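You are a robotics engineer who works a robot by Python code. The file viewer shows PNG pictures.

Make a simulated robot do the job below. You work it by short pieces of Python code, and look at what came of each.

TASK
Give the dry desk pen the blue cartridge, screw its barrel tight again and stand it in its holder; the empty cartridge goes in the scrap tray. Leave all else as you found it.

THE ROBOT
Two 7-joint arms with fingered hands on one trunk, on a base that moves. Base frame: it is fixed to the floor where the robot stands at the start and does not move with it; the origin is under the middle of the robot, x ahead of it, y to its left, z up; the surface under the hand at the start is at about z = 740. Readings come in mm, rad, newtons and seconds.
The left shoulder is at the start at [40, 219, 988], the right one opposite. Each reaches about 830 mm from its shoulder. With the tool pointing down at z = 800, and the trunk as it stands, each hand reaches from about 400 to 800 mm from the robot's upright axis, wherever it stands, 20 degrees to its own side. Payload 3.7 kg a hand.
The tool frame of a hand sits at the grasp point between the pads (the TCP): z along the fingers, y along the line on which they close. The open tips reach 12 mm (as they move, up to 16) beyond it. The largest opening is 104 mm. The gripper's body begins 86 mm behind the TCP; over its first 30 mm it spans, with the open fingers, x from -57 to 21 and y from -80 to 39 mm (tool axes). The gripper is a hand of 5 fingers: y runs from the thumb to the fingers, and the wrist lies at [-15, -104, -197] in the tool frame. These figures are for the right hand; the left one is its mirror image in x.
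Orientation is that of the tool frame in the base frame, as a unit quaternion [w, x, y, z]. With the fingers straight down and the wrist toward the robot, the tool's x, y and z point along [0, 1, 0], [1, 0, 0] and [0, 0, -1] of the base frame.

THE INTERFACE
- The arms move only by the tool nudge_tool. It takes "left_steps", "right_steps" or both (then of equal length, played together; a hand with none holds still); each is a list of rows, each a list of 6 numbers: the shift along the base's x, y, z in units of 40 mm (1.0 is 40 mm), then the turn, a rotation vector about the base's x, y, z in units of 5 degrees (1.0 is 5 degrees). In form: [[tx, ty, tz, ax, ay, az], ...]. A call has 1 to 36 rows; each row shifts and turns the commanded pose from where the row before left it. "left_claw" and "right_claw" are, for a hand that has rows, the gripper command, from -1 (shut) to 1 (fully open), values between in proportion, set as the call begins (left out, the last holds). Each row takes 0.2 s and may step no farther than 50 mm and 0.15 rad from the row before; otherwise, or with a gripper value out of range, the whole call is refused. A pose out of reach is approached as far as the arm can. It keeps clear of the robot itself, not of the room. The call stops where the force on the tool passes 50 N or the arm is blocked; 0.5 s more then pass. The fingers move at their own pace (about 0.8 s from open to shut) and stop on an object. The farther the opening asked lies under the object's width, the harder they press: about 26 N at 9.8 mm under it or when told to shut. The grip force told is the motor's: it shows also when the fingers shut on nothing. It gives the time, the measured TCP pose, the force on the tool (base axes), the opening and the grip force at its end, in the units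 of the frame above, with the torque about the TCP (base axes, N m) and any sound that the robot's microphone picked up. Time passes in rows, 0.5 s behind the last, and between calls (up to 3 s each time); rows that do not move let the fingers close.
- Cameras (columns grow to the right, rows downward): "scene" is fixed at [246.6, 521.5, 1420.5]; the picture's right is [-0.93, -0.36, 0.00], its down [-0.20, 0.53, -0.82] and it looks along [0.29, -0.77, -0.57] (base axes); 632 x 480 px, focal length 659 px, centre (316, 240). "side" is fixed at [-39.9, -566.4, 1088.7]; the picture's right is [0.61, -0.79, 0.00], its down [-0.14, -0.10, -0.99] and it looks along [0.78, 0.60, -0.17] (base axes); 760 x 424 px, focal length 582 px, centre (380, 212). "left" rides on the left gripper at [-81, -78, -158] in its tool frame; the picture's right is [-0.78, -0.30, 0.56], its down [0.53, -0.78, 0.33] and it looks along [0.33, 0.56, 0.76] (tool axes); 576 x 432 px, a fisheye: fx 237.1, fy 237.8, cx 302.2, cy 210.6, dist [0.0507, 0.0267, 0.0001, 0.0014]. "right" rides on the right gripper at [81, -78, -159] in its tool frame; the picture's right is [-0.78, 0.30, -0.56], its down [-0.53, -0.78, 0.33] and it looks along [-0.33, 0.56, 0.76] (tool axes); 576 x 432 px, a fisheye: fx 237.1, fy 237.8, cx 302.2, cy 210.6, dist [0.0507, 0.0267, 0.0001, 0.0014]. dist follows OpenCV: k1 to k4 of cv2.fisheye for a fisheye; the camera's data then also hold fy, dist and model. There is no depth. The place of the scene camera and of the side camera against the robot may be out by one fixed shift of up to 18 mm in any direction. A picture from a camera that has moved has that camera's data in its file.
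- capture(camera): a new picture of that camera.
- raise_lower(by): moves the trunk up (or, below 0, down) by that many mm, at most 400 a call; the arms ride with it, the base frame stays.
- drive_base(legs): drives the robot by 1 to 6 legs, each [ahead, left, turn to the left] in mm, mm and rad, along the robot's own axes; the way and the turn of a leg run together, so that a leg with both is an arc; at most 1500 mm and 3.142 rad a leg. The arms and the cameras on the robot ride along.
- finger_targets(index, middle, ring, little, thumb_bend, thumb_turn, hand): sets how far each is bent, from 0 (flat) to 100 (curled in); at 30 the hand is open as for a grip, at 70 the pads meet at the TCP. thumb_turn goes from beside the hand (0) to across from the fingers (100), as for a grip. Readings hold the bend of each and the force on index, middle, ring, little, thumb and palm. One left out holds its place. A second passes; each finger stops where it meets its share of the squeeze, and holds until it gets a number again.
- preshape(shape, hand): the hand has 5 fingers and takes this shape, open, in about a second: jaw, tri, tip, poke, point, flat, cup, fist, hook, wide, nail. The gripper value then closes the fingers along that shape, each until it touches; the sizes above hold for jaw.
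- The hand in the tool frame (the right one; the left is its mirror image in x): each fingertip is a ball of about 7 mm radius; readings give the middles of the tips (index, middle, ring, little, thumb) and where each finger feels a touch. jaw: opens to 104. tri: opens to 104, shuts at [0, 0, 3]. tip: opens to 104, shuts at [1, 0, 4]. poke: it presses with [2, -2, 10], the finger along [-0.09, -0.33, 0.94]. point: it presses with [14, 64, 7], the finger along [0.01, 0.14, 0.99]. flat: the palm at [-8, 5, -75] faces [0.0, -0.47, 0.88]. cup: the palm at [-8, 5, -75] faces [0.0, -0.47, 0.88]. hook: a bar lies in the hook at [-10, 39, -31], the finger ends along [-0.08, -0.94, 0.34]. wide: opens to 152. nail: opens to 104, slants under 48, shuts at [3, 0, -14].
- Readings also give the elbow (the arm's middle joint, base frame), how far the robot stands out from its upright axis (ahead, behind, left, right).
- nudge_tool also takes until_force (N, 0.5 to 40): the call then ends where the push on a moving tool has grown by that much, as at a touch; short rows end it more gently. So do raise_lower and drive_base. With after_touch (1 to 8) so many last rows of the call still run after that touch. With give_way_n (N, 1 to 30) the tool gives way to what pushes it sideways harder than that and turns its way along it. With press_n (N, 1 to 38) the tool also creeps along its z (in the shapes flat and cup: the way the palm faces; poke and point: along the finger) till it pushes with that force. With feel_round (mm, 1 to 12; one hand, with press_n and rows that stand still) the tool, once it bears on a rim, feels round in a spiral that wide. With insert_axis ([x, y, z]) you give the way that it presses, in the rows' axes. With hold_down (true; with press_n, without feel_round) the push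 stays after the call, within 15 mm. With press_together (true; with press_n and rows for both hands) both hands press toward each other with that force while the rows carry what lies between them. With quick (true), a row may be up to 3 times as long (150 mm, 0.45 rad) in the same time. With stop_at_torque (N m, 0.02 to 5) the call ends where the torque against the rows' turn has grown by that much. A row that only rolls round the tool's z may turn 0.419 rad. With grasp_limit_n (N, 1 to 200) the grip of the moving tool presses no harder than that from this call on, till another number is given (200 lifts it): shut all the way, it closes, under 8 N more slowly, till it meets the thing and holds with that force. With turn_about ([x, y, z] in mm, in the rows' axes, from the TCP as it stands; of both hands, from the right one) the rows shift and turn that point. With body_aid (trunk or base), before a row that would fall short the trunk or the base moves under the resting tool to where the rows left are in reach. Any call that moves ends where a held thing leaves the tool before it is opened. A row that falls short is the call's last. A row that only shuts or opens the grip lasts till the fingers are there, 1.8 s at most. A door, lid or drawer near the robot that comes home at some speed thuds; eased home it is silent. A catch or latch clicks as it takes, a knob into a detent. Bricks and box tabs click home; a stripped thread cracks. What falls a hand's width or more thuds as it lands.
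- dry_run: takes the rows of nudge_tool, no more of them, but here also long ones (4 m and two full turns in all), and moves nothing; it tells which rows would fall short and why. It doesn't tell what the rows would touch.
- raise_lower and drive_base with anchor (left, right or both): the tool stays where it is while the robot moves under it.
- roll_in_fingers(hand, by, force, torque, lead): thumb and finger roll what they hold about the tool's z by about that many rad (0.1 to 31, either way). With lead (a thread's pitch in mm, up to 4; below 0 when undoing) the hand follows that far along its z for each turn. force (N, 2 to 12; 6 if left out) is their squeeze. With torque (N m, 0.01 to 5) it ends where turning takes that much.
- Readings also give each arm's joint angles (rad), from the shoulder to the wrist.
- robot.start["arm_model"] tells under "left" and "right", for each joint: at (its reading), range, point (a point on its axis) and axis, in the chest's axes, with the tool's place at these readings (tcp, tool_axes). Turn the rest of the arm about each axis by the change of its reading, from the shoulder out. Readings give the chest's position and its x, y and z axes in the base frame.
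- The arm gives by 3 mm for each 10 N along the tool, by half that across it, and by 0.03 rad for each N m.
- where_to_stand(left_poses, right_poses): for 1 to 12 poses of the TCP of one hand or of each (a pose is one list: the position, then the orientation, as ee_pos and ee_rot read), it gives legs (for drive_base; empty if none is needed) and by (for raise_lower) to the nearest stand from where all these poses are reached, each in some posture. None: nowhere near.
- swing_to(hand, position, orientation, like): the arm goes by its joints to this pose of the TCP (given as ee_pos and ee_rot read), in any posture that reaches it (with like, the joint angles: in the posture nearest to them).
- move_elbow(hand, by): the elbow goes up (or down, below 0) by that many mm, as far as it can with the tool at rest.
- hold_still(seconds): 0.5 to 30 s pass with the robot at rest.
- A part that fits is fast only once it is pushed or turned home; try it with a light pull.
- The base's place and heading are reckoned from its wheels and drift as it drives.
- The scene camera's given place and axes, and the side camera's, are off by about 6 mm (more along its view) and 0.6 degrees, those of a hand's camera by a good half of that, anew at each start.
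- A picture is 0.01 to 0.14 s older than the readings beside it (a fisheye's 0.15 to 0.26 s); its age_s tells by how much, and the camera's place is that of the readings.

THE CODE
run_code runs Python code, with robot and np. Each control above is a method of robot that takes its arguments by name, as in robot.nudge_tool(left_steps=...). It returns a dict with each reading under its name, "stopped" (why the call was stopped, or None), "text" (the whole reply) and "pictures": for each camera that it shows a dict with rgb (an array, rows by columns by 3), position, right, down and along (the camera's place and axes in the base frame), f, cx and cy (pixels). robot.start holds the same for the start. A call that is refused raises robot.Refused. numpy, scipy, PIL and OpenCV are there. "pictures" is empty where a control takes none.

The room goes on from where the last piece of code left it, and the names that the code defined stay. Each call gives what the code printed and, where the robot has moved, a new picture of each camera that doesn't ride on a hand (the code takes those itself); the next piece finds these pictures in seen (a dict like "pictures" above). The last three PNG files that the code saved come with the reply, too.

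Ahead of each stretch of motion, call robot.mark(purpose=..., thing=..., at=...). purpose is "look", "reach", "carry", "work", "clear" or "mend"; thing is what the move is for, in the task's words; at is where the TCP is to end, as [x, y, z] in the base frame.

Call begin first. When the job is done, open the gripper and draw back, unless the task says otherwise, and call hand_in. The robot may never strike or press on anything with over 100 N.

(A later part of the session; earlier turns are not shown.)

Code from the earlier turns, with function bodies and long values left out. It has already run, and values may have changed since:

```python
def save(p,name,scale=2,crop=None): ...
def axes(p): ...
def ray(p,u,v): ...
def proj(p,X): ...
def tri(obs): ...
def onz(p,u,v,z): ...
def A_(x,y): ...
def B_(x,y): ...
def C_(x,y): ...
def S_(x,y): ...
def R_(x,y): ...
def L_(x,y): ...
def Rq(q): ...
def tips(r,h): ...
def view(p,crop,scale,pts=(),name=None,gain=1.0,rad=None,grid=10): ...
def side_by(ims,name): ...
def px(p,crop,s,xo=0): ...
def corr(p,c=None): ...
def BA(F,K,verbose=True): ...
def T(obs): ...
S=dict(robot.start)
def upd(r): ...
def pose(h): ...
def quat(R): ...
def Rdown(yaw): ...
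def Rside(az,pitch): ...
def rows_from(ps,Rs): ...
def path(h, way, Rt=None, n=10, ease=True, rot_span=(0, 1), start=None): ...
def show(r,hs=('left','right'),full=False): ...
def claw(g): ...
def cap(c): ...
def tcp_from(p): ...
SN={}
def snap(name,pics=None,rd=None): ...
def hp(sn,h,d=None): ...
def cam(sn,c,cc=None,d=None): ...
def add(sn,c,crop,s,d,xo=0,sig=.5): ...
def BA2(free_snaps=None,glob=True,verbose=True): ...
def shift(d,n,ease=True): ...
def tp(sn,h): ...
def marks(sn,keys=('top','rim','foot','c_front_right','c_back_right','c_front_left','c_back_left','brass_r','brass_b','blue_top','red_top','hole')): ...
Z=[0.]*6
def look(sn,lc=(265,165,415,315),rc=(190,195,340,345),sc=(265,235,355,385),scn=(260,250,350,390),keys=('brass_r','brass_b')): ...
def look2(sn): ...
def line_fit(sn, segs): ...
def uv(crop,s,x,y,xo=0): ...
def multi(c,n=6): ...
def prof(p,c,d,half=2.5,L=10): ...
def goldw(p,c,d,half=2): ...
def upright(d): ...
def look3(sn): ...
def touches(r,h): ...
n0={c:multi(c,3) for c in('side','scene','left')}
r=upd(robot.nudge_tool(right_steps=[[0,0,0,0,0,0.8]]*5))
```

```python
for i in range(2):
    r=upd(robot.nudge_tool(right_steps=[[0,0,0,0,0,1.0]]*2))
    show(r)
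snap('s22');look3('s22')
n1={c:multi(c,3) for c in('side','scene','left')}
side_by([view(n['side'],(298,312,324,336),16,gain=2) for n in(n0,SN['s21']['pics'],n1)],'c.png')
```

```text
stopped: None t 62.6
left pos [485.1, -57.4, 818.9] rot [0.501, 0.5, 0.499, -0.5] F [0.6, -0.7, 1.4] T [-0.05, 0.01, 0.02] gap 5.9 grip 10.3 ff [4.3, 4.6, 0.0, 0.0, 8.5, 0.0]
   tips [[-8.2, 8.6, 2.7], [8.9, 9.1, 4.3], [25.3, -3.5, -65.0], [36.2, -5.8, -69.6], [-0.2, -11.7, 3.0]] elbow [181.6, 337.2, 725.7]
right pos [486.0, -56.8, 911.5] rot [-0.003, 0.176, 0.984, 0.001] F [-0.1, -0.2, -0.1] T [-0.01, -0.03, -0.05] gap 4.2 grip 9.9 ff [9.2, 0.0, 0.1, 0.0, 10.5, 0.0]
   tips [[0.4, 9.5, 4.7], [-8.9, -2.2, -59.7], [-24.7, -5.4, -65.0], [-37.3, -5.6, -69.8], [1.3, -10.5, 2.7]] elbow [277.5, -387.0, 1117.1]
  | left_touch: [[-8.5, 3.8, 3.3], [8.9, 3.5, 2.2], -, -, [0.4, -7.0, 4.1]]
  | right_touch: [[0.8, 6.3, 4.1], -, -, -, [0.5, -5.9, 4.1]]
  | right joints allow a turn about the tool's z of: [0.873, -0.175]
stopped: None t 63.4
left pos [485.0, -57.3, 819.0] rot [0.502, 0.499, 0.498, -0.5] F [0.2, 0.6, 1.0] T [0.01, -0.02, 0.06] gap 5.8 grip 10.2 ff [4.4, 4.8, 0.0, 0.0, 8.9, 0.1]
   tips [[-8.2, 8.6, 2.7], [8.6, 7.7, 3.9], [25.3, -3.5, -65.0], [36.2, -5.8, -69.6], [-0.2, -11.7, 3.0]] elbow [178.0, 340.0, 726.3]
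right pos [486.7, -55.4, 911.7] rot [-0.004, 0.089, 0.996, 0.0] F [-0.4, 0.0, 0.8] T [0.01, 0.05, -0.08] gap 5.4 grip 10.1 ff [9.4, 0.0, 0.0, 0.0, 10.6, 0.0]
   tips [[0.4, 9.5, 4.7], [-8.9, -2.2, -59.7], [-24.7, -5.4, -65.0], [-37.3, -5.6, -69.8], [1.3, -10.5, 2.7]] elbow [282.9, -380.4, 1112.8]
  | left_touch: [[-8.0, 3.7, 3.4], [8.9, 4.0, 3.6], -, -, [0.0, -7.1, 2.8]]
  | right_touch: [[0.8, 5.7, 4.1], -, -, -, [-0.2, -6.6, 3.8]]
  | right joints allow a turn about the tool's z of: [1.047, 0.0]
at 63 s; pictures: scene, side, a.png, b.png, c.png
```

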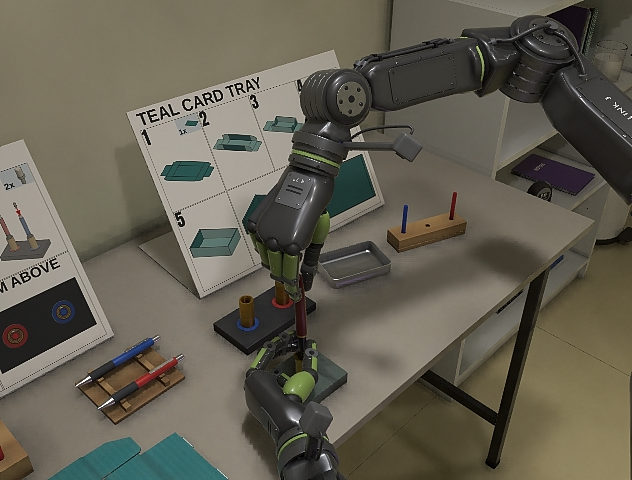

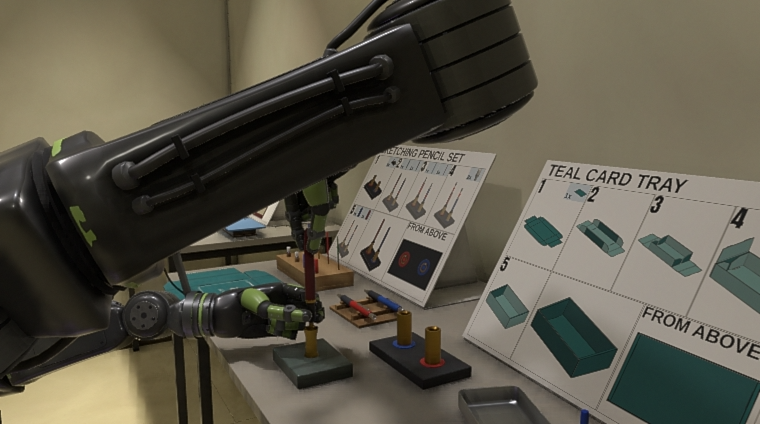

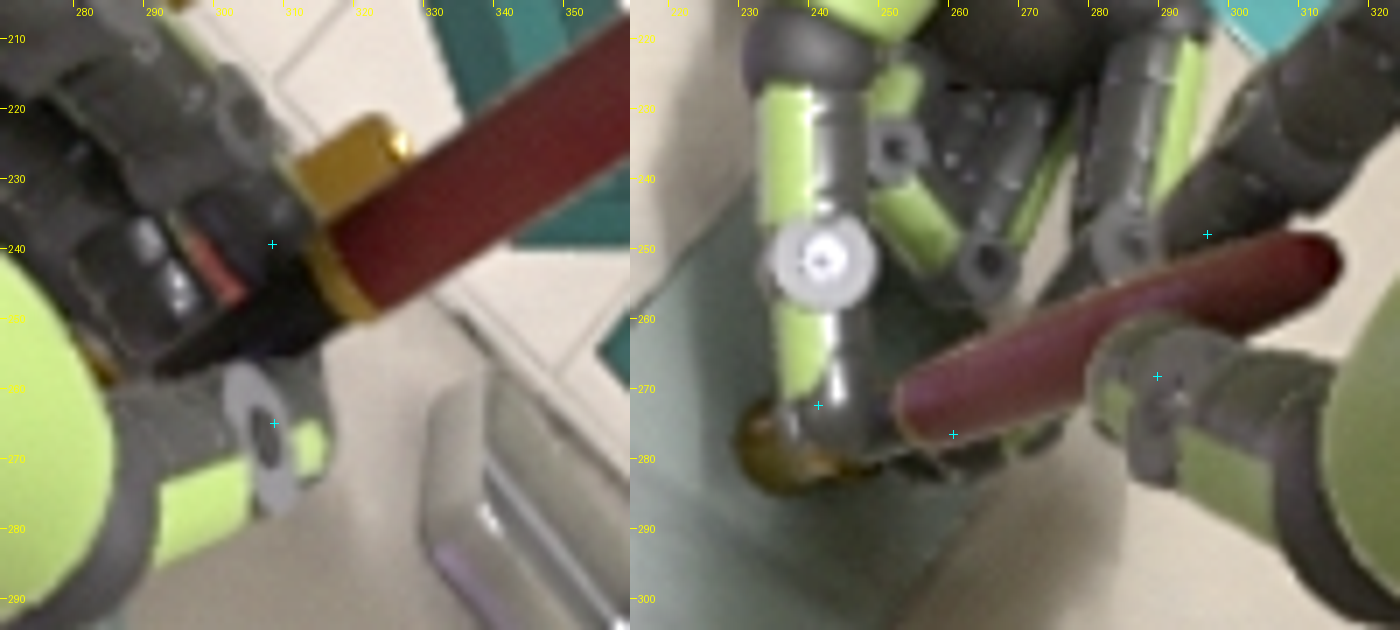

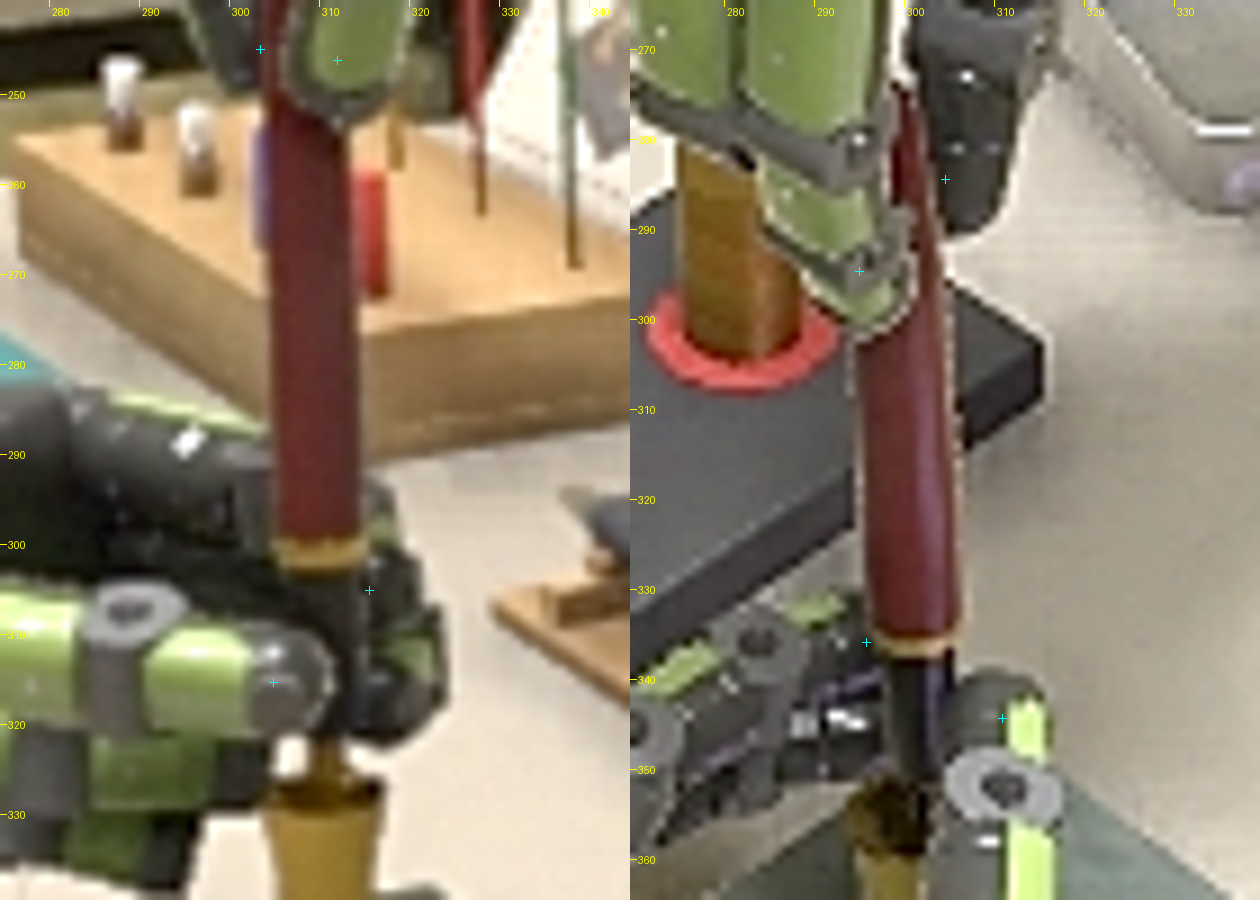

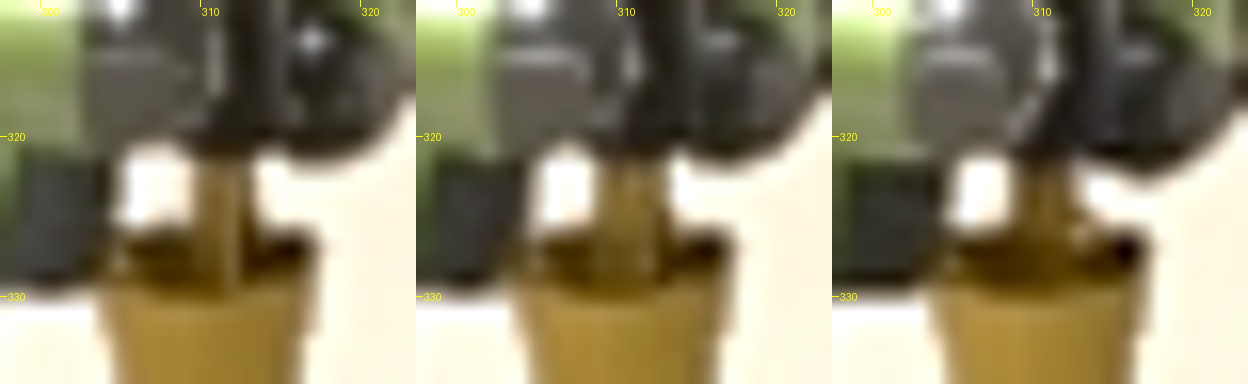

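```python
def yawrows(deg,step=8):
    n=int(np.ceil(abs(deg)/step));return [[0,0,0,0,0,deg/n/5]]*n
robot.mark(purpose='work',thing='desk pen barrel',at=[486.9,-55.5,912])
rr=[Z]+yawrows(-55)
print(robot.dry_run(right_steps=rr)['text'])
r=upd(robot.nudge_tool(right_steps=rr,right_claw=claw(19)))
show(r)
snap('s23');look('s23',lc=(265,165,435,335),sc=(265,215,355,365))
```

```text
every row is in reach
right fingertips at the last pose, as now bent (base frame): [[495.0, -51.0, 908.0], [489.0, -65.0, 971.0], [493.0, -81.0, 977.0], [498.0, -92.0, 982.0], [476.0, -60.0, 909.0]]
stopped: None t 66.1
left pos [485.1, -57.5, 818.8] rot [0.501, 0.5, 0.499, -0.5] F [0.3, 0.5, 1.1] T [0.0, 0.01, -0.01] gap 5.3 grip 10.3 ff [3.9, 5.3, 0.1, 0.0, 9.1, 0.1]
   tips [[-8.2, 8.6, 2.7], [8.9, 9.6, 3.8], [25.3, -3.5, -65.0], [36.2, -5.8, -69.6], [1.4, -11.8, 3.1]] elbow [179.9, 342.2, 731.8]
right pos [485.7, -56.7, 911.8] rot [-0.003, 0.538, 0.843, 0.003] F [0.3, -0.1, 0.2] T [0.02, 0.01, -0.01] gap 18.5 grip 0.2 ff [0.1, 0.1, 0.1, 0.0, 0.0, 0.0]
   tips [[0.6, 16.7, 4.8], [-7.6, -3.4, -47.0], [-24.6, -6.8, -54.5], [-36.3, -8.1, -61.7], [0.2, -18.4, 2.9]] elbow [269.6, -378.6, 1142.4]
  | left_touch: [[-8.4, 3.7, 3.2], [9.3, 4.7, 2.8], -, -, [1.3, -5.8, 3.8]]
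  | right joints allow a turn about the tool's z of: [0.0, -1.047]
at 66 s; pictures: scene, side, a.png, b.png, c.png
```

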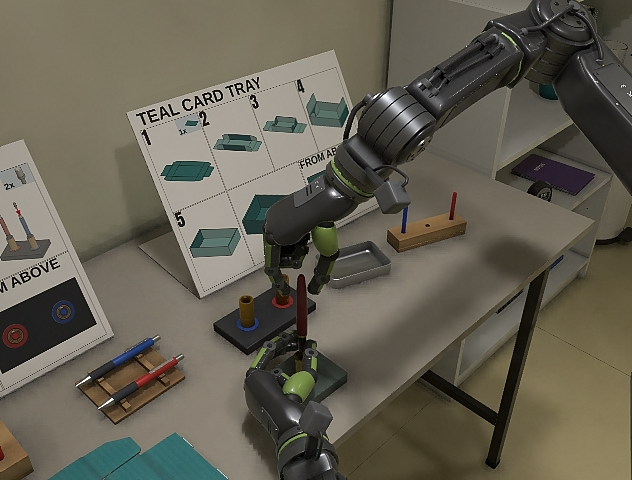

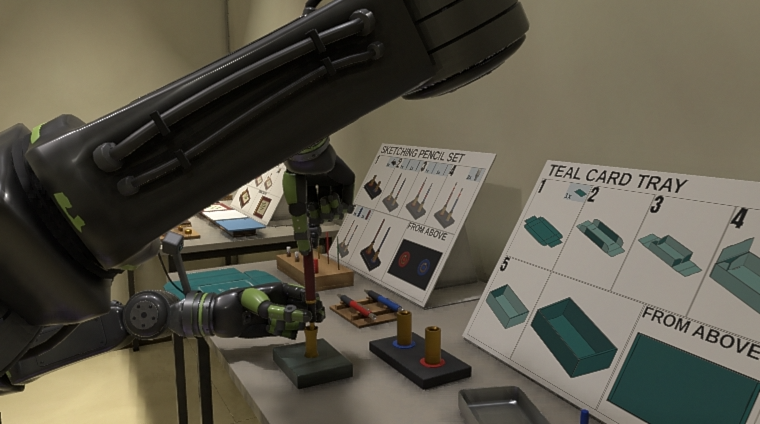

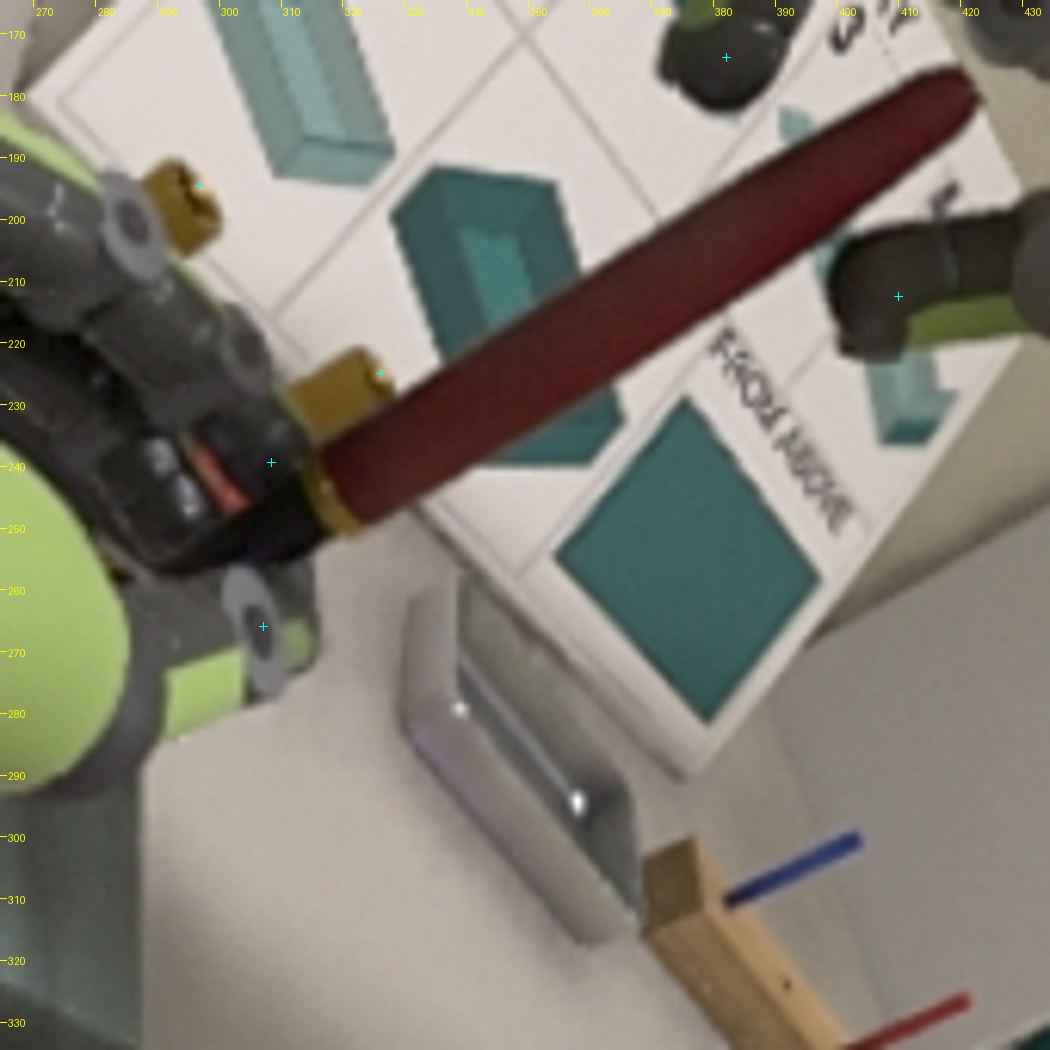

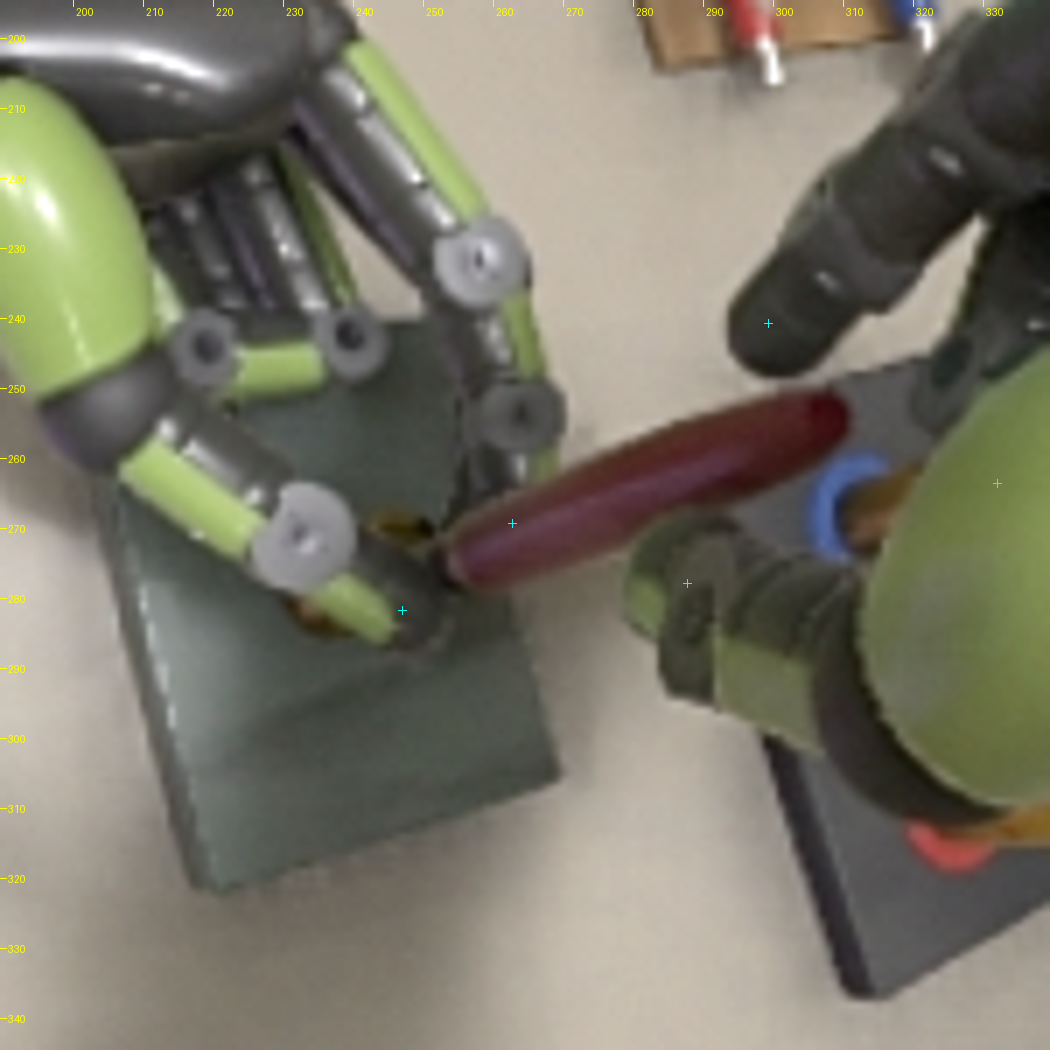

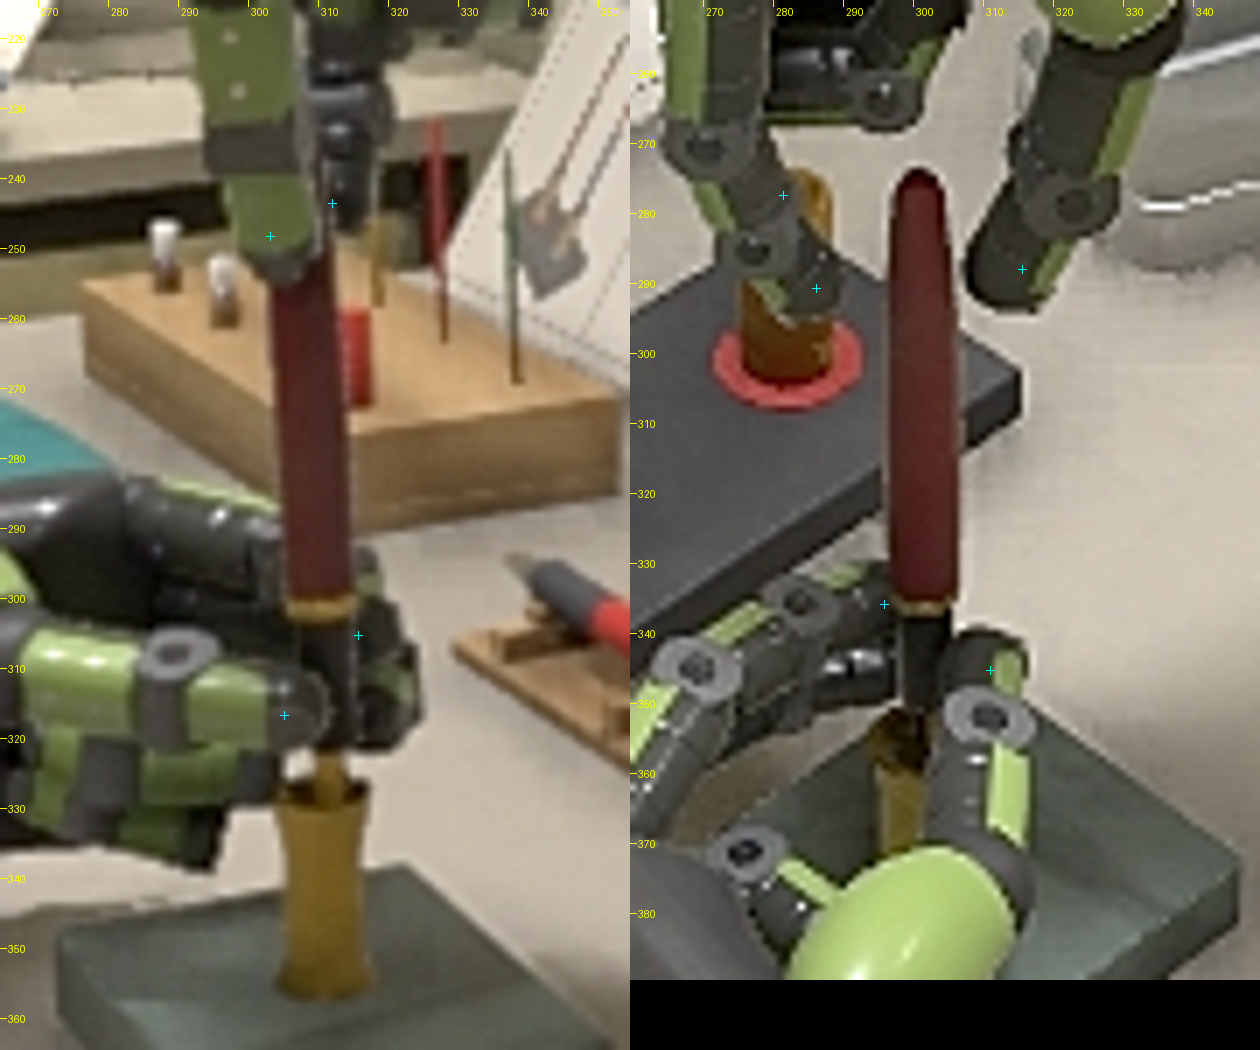

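```python
def brief(r):
    print('stopped',r.get('stopped'),'t',r['time_s'],[l for l in r['text'].split('\n') if any(w in l for w in('sound','rolled','strokes','click','why','heard'))])
    for h in('left','right'):
        tp_=r[h+'_fingertips']
        print(' ',h[0],r[h+'_ee_pos'],'F',r.get(h+'_mean force',r[h+'_contact_force']),'T',r[h+'_torque'],'gap',r[h+'_finger_gap'],'ff',[r[h+'_finger forces'][i] for i in(0,1,4)],'tips',[tp_[i] for i in((0,1,4) if r[h+'_shape']!='tip' else (0,4))],'touch',[x for x in (touches(r,h) or []) if x])
r=upd(robot.nudge_tool(right_steps=shift([-1.0,0.1,0],1)))
r=upd(robot.nudge_tool(right_steps=[Z,Z],right_claw=-1,grasp_limit_n=7.5));brief(r)
r=upd(robot.nudge_tool(left_steps=[Z,Z,Z],right_steps=[Z,Z,Z],left_claw=-1,grasp_limit_n=13.5));brief(r)
ok=lambda r: abs(np.mean([x[2] for x in touches(r,'left') if x])-3.7)<1.8 and r['left_finger forces'][4]>8
if ok(r):
    r=upd(robot.nudge_tool(left_steps=[Z,Z,Z],right_steps=[Z,Z,Z],grasp_limit_n=17));brief(r)
snap('s24');look3('s24')
```

```text
stopped None t 68.1 []
  l [485.0, -57.2, 819.0] F [-0.12, 0.23, 0.02] T [-0.03, -0.02, -0.02] gap 4.4 ff [3.0, 6.1, 9.1] tips [[-7.6, 9.6, 3.9], [8.8, 9.1, 4.1], [0.4, -11.8, 3.3]] touch [[-7.9, 3.4, 3.5], [8.7, 3.7, 4.1], [0.4, -6.5, 3.6]]
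  r [485.8, -55.4, 912.6] F [0.18, -0.05, 0.24] T [0.02, 0.02, 0.01] gap 9.2 ff [6.6, 0.0, 6.5] tips [[1.2, 9.0, 4.2], [-0.5, -13.3, 2.2]] touch [[1.9, 4.0, 4.1], [-0.1, -7.5, 2.9]]
stopped None t 69.1 []
  l [484.9, -57.3, 818.9] F [-0.39, 0.36, 0.49] T [-0.03, -0.02, 0.05] gap 4.3 ff [5.1, 7.8, 13.2] tips [[-7.6, 9.6, 3.9], [8.8, 9.1, 4.1], [0.4, -11.2, 3.4]] touch [[-8.1, 4.9, 4.4], [9.1, 3.1, 3.0], [-0.3, -5.8, 4.2]]
  r [485.9, -55.3, 912.6] F [0.5, -0.16, 0.22] T [0.02, -0.03, -0.03] gap 7.7 ff [12.4, 0.1, 12.2] tips [[1.2, 9.0, 4.2], [0.5, -12.1, 3.4]] touch [[1.0, 3.8, 4.0], [-0.4, -6.9, 3.4]]
stopped None t 69.8 []
  l [485.1, -57.4, 818.6] F [-0.01, 0.32, -0.13] T [0.01, 0.02, 0.03] gap 4.2 ff [6.5, 10.1, 16.6] tips [[-9.4, 9.5, 4.0], [7.2, 9.2, 3.7], [0.4, -11.2, 3.4]] touch [[-9.1, 3.6, 3.6], [6.6, 3.4, 2.9], [-0.3, -5.7, 3.9]]
  r [485.8, -55.3, 912.9] F [0.24, -0.43, 0.26] T [-0.02, -0.03, -0.02] gap 7.1 ff [15.4, 0.0, 15.3] tips [[2.6, 9.1, 3.9], [1.2, -12.3, 1.9]] touch [[1.1, 4.9, 4.3], [0.9, -7.0, 3.3]]
at 70 s; pictures: scene, side, a.png, b.png
```

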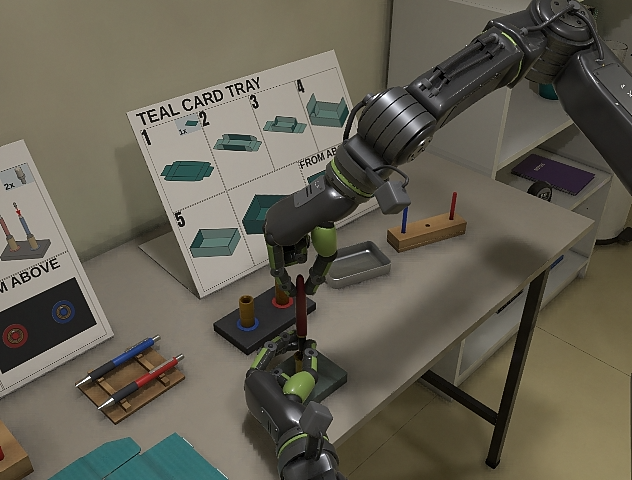

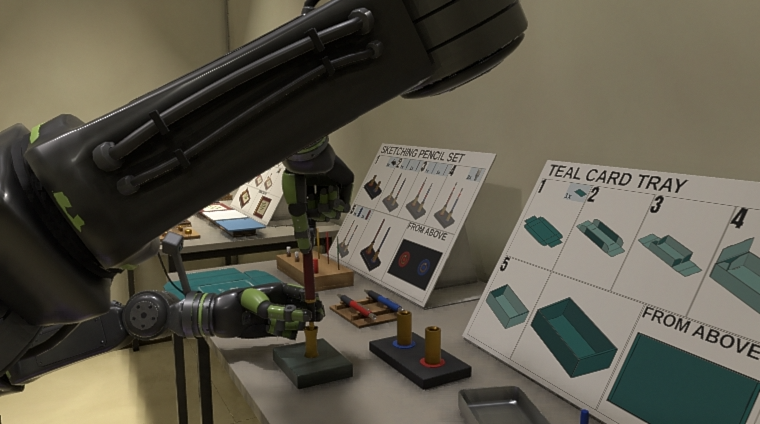

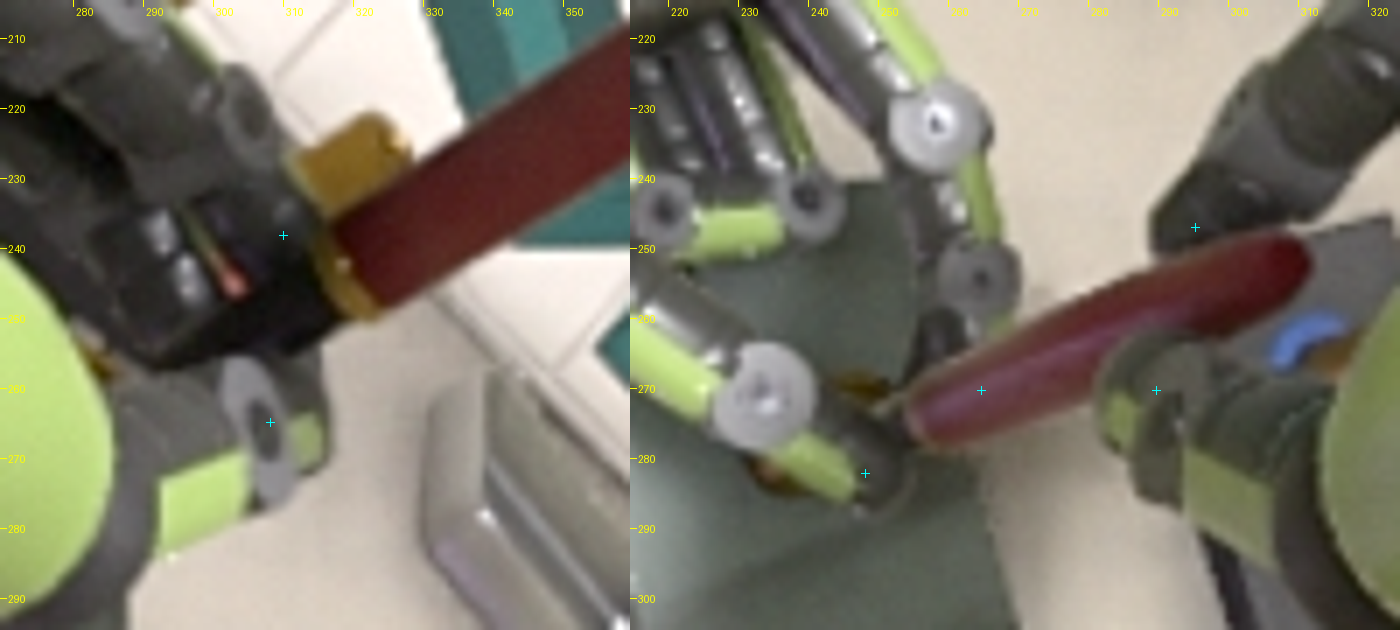

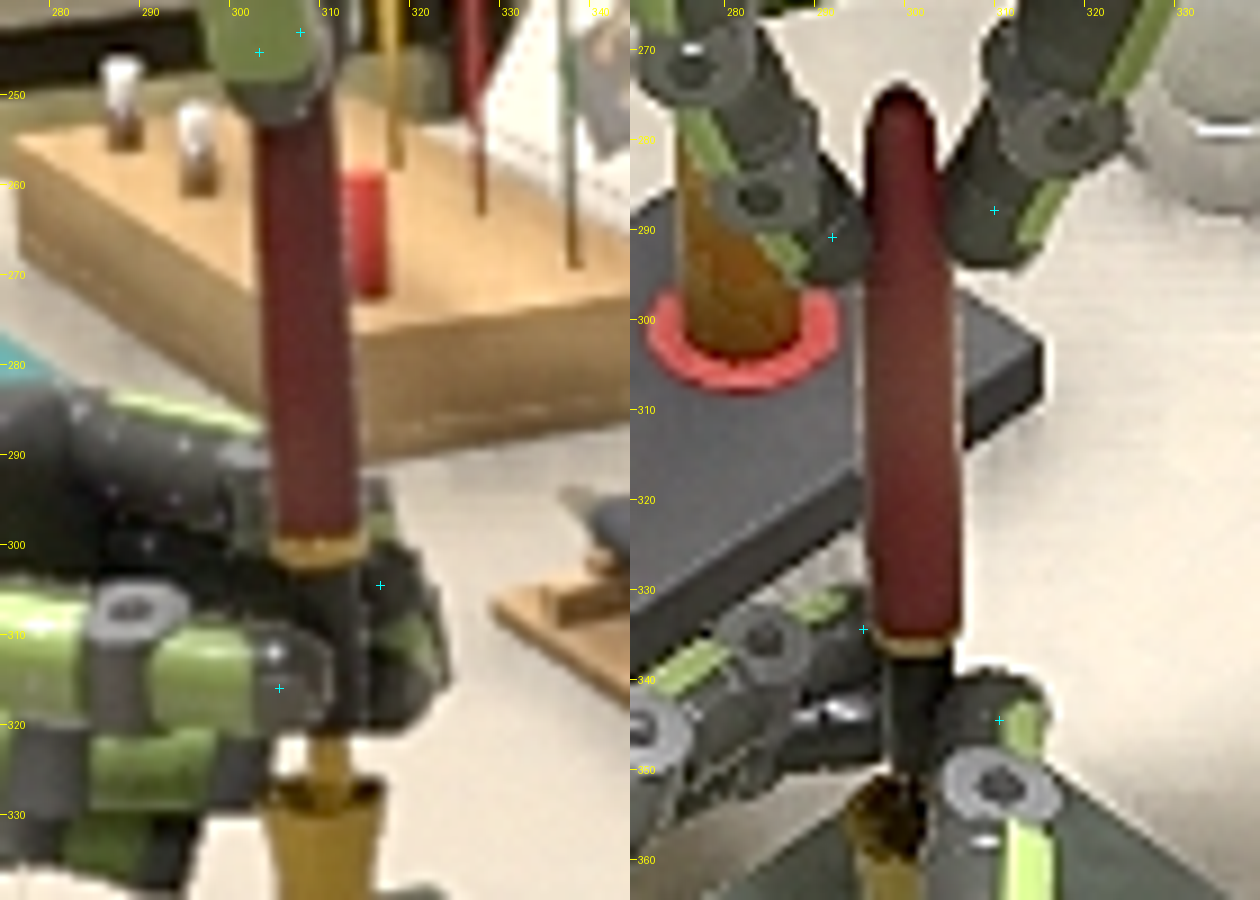

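```python
r=upd(robot.nudge_tool(left_steps=[Z,Z,Z],right_steps=[Z,Z,Z],grasp_limit_n=22));brief(r)
n2={c:multi(c,3) for c in('side',)}
if ok(r):
    for i in range(3):
        r=upd(robot.nudge_tool(right_steps=yawrows(12,6)));brief(r)
        if not ok(r): break
snap('s25');look3('s25')
side_by([view(n['side'],(298,312,324,336),16,gain=2) for n in(n2,SN['s25']['pics'])],'c.png')
```

```text
stopped None t 70.5 []
  l [484.8, -57.5, 819.3] F [-0.36, 0.3, 0.25] T [-0.04, -0.06, -0.03] gap 5.2 ff [9.2, 9.6, 20.6] tips [[-7.6, 8.6, 3.1], [14.4, 7.6, 3.8], [0.3, -10.8, 2.2]] touch [[-8.0, 4.5, 2.9], [12.2, 4.2, 3.2], [0.5, -5.8, 2.4]]
  r [485.9, -55.4, 912.4] F [0.46, -0.35, 0.07] T [-0.03, -0.02, 0.01] gap 6.5 ff [20.3, 0.0, 19.7] tips [[0.6, 8.9, 3.7], [-0.1, -12.4, 2.1]] touch [[1.3, 4.8, 4.7], [-0.1, -6.5, 3.5]]
stopped None t 71.4 []
  l [484.9, -57.3, 819.1] F [-0.6, 0.1, 0.8] T [-0.04, -0.03, 0.05] gap 4.4 ff [9.1, 10.9, 20.9] tips [[-7.3, 8.3, 2.4], [14.0, 6.9, 3.4], [0.3, -10.8, 2.2]] touch [[-7.8, 4.0, 3.2], [13.3, 3.8, 3.2], [0.8, -6.4, 3.4]]
  r [486.7, -55.8, 912.6] F [0.3, -0.8, -0.4] T [-0.04, -0.01, -0.05] gap 6.5 ff [20.4, 0.0, 19.9] tips [[0.6, 8.9, 3.7], [2.1, -12.1, 2.2]] touch [[2.3, 5.2, 4.0], [0.9, -7.2, 2.6]]
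stopped None t 72.2 []
  l [485.1, -57.5, 819.0] F [0.1, 1.1, 0.9] T [-0.01, 0.04, 0.05] gap 3.5 ff [8.3, 10.1, 18.9] tips [[-7.8, 8.3, 3.3], [8.9, 9.3, 3.6], [2.9, -11.6, 2.7]] touch [[-8.0, 4.2, 3.2], [8.8, 4.3, 3.9], [1.9, -6.3, 2.8]]
  r [485.9, -55.7, 910.8] F [0.0, -0.2, -0.6] T [0.0, -0.01, -0.02] gap 6.3 ff [19.5, 0.0, 18.8] tips [[0.6, 8.9, 3.7], [3.5, -12.3, 1.7]] touch [[1.9, 5.2, 4.1], [3.3, -7.3, 3.6]]
stopped None t 73.1 []
  l [485.0, -57.7, 818.4] F [0.7, -0.5, -0.1] T [0.0, 0.05, 0.05] gap 2.8 ff [8.4, 13.6, 22.0] tips [[-9.1, 7.4, 2.8], [6.4, 7.6, 3.7], [0.7, -11.0, 2.9]] touch [[-8.9, 4.8, 2.5], [5.8, 4.9, 3.0], [1.0, -7.8, 3.3]]
  r [485.5, -55.7, 911.1] F [-0.2, 0.1, 1.0] T [0.0, 0.01, -0.05] gap 7.0 ff [14.2, 0.0, 13.2] tips [[0.6, 8.9, 3.7], [3.6, -11.8, 3.4]] touch [[1.7, 5.4, 4.2], [3.7, -7.1, 4.1]]
at 73 s; pictures: scene, side, a.png, b.png, c.png
```

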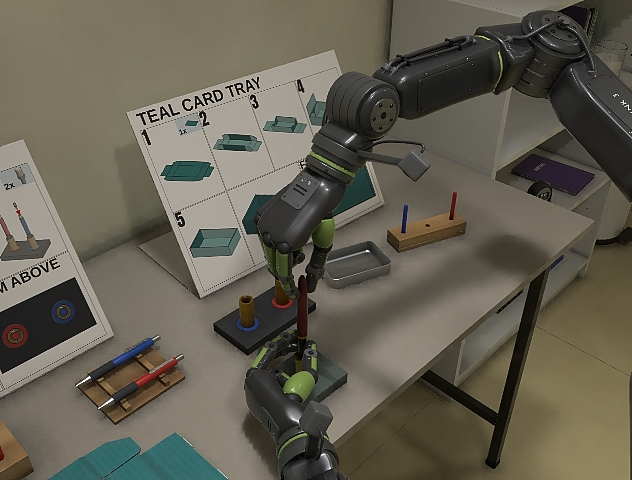

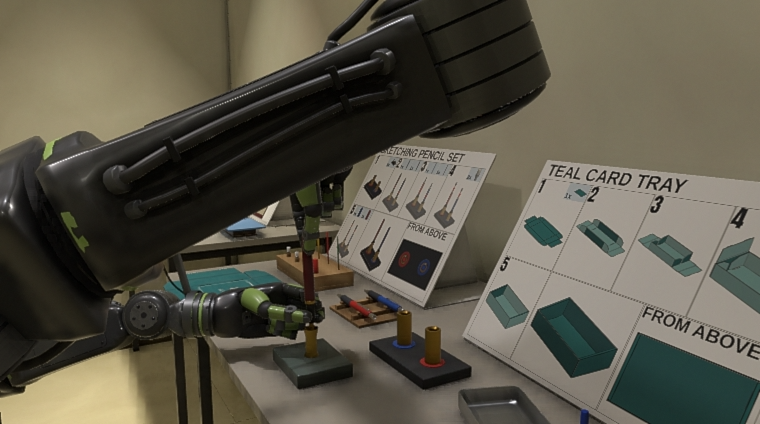

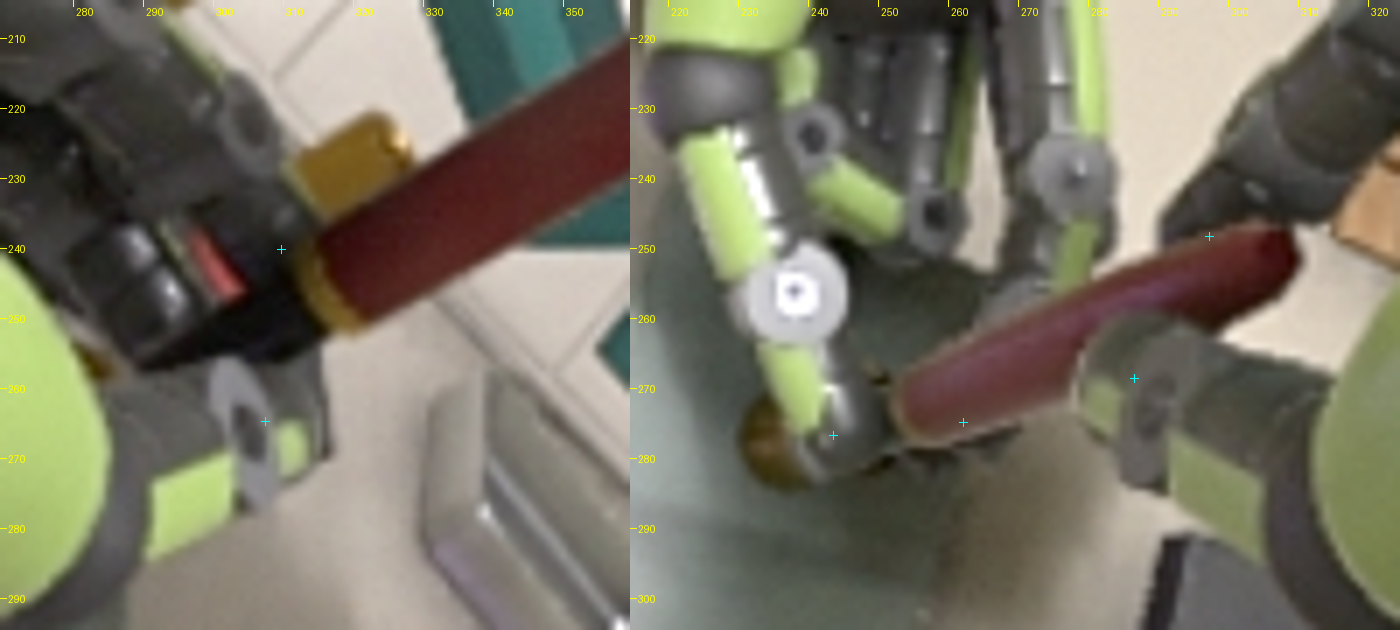

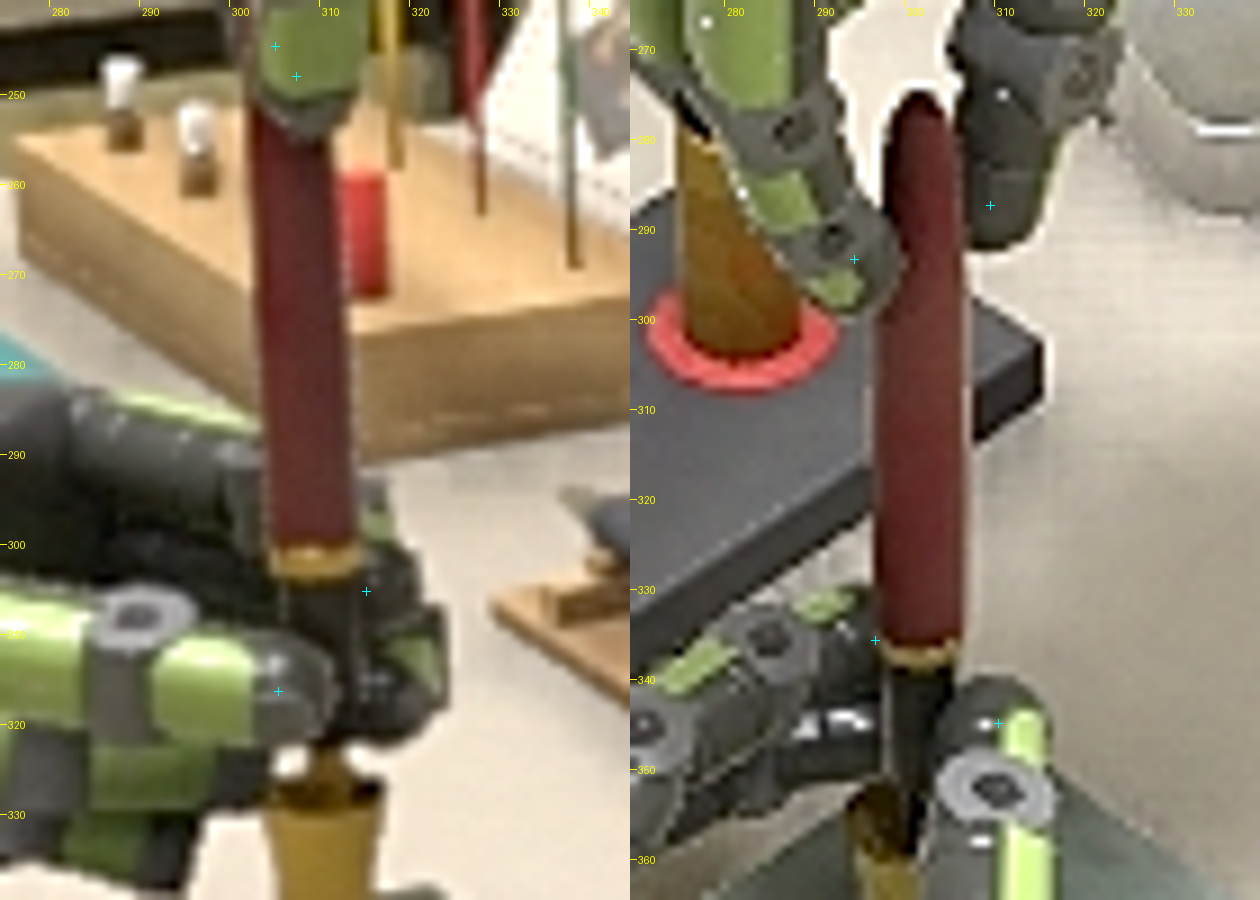

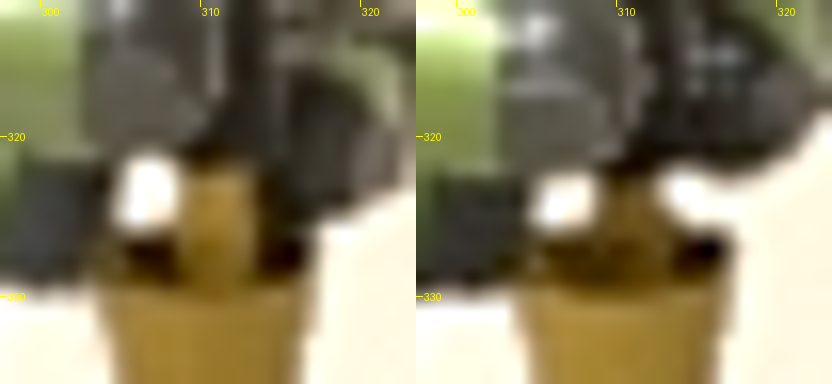

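```python
def torq(n=4):
    o=[]
    for i in range(n):
        r=upd(robot.hold_still(seconds=0.5));o.append([r['left_torque'][2],r['right_torque'][2]]);brief(r)
    o=np.array(o);print('torque',((o[:,0]-o[:,1])/2).mean().round(3));return r
r=torq(3)
n3={c:multi(c,4) for c in('side','scene','left','right')}
side_by([view(n3['side'],(295,292,330,337),18,gain=2.5),view(n3['scene'],(283,325,318,370),18,gain=2.5)],'a.png')
view(n3['left'],(275,225,335,275),18,gain=3,name='b.png')
```

```text
stopped None t 73.6 []
  l [485.0, -57.7, 819.3] F [0.0, -0.41, 0.21] T [0.02, 0.01, 0.02] gap 3.6 ff [8.8, 11.9, 21.5] tips [[-9.1, 7.4, 2.8], [10.0, 9.0, 2.3], [1.5, -11.0, 3.3]] touch [[-8.9, 3.8, 2.2], [10.7, 4.2, 2.2], [2.1, -5.9, 1.8]]
  r [486.0, -55.9, 910.4] F [0.0, 0.39, 0.24] T [0.03, 0.01, -0.06] gap 6.9 ff [21.5, 0.0, 19.6] tips [[0.7, 8.1, 4.0], [2.4, -11.2, 2.4]] touch [[1.6, 5.8, 3.6], [3.0, -7.5, 2.7]]
stopped None t 74.1 []
  l [484.6, -57.9, 819.0] F [-0.33, -0.36, 0.27] T [0.03, 0.01, 0.02] gap 2.8 ff [7.1, 10.7, 20.0] tips [[-8.9, 6.9, 2.8], [6.0, 9.0, 4.1], [3.3, -9.6, 2.9]] touch [[-7.7, 3.0, 1.8], [6.4, 4.7, 2.2], [1.8, -5.8, 2.1]]
  r [485.8, -56.0, 910.7] F [-0.59, 0.24, 0.38] T [-0.02, 0.0, -0.03] gap 7.8 ff [0.1, 0.1, 0.0] tips [[4.9, -6.4, -1.6], [-5.8, 2.0, -2.4]] touch []
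stopped None t 74.6 []
  l [484.9, -57.6, 818.6] F [-1.56, -0.68, 0.31] T [-0.01, -0.07, -0.01] gap 4.0 ff [7.5, 12.8, 21.3] tips [[-8.9, 6.9, 2.8], [11.9, 9.1, 3.8], [4.1, -10.3, 3.1]] touch [[-8.5, 3.2, 2.0], [12.2, 5.1, 2.8], [3.7, -6.3, 3.4]]
  r [486.0, -55.9, 910.8] F [0.35, 0.07, -0.34] T [-0.03, 0.0, 0.01] gap 3.4 ff [0.1, 0.1, 0.1] tips [[2.8, -1.2, 0.3], [-6.5, 1.0, -0.9]] touch []
torque 0.018
at 75 s; pictures: scene, side, a.png, b.png
```

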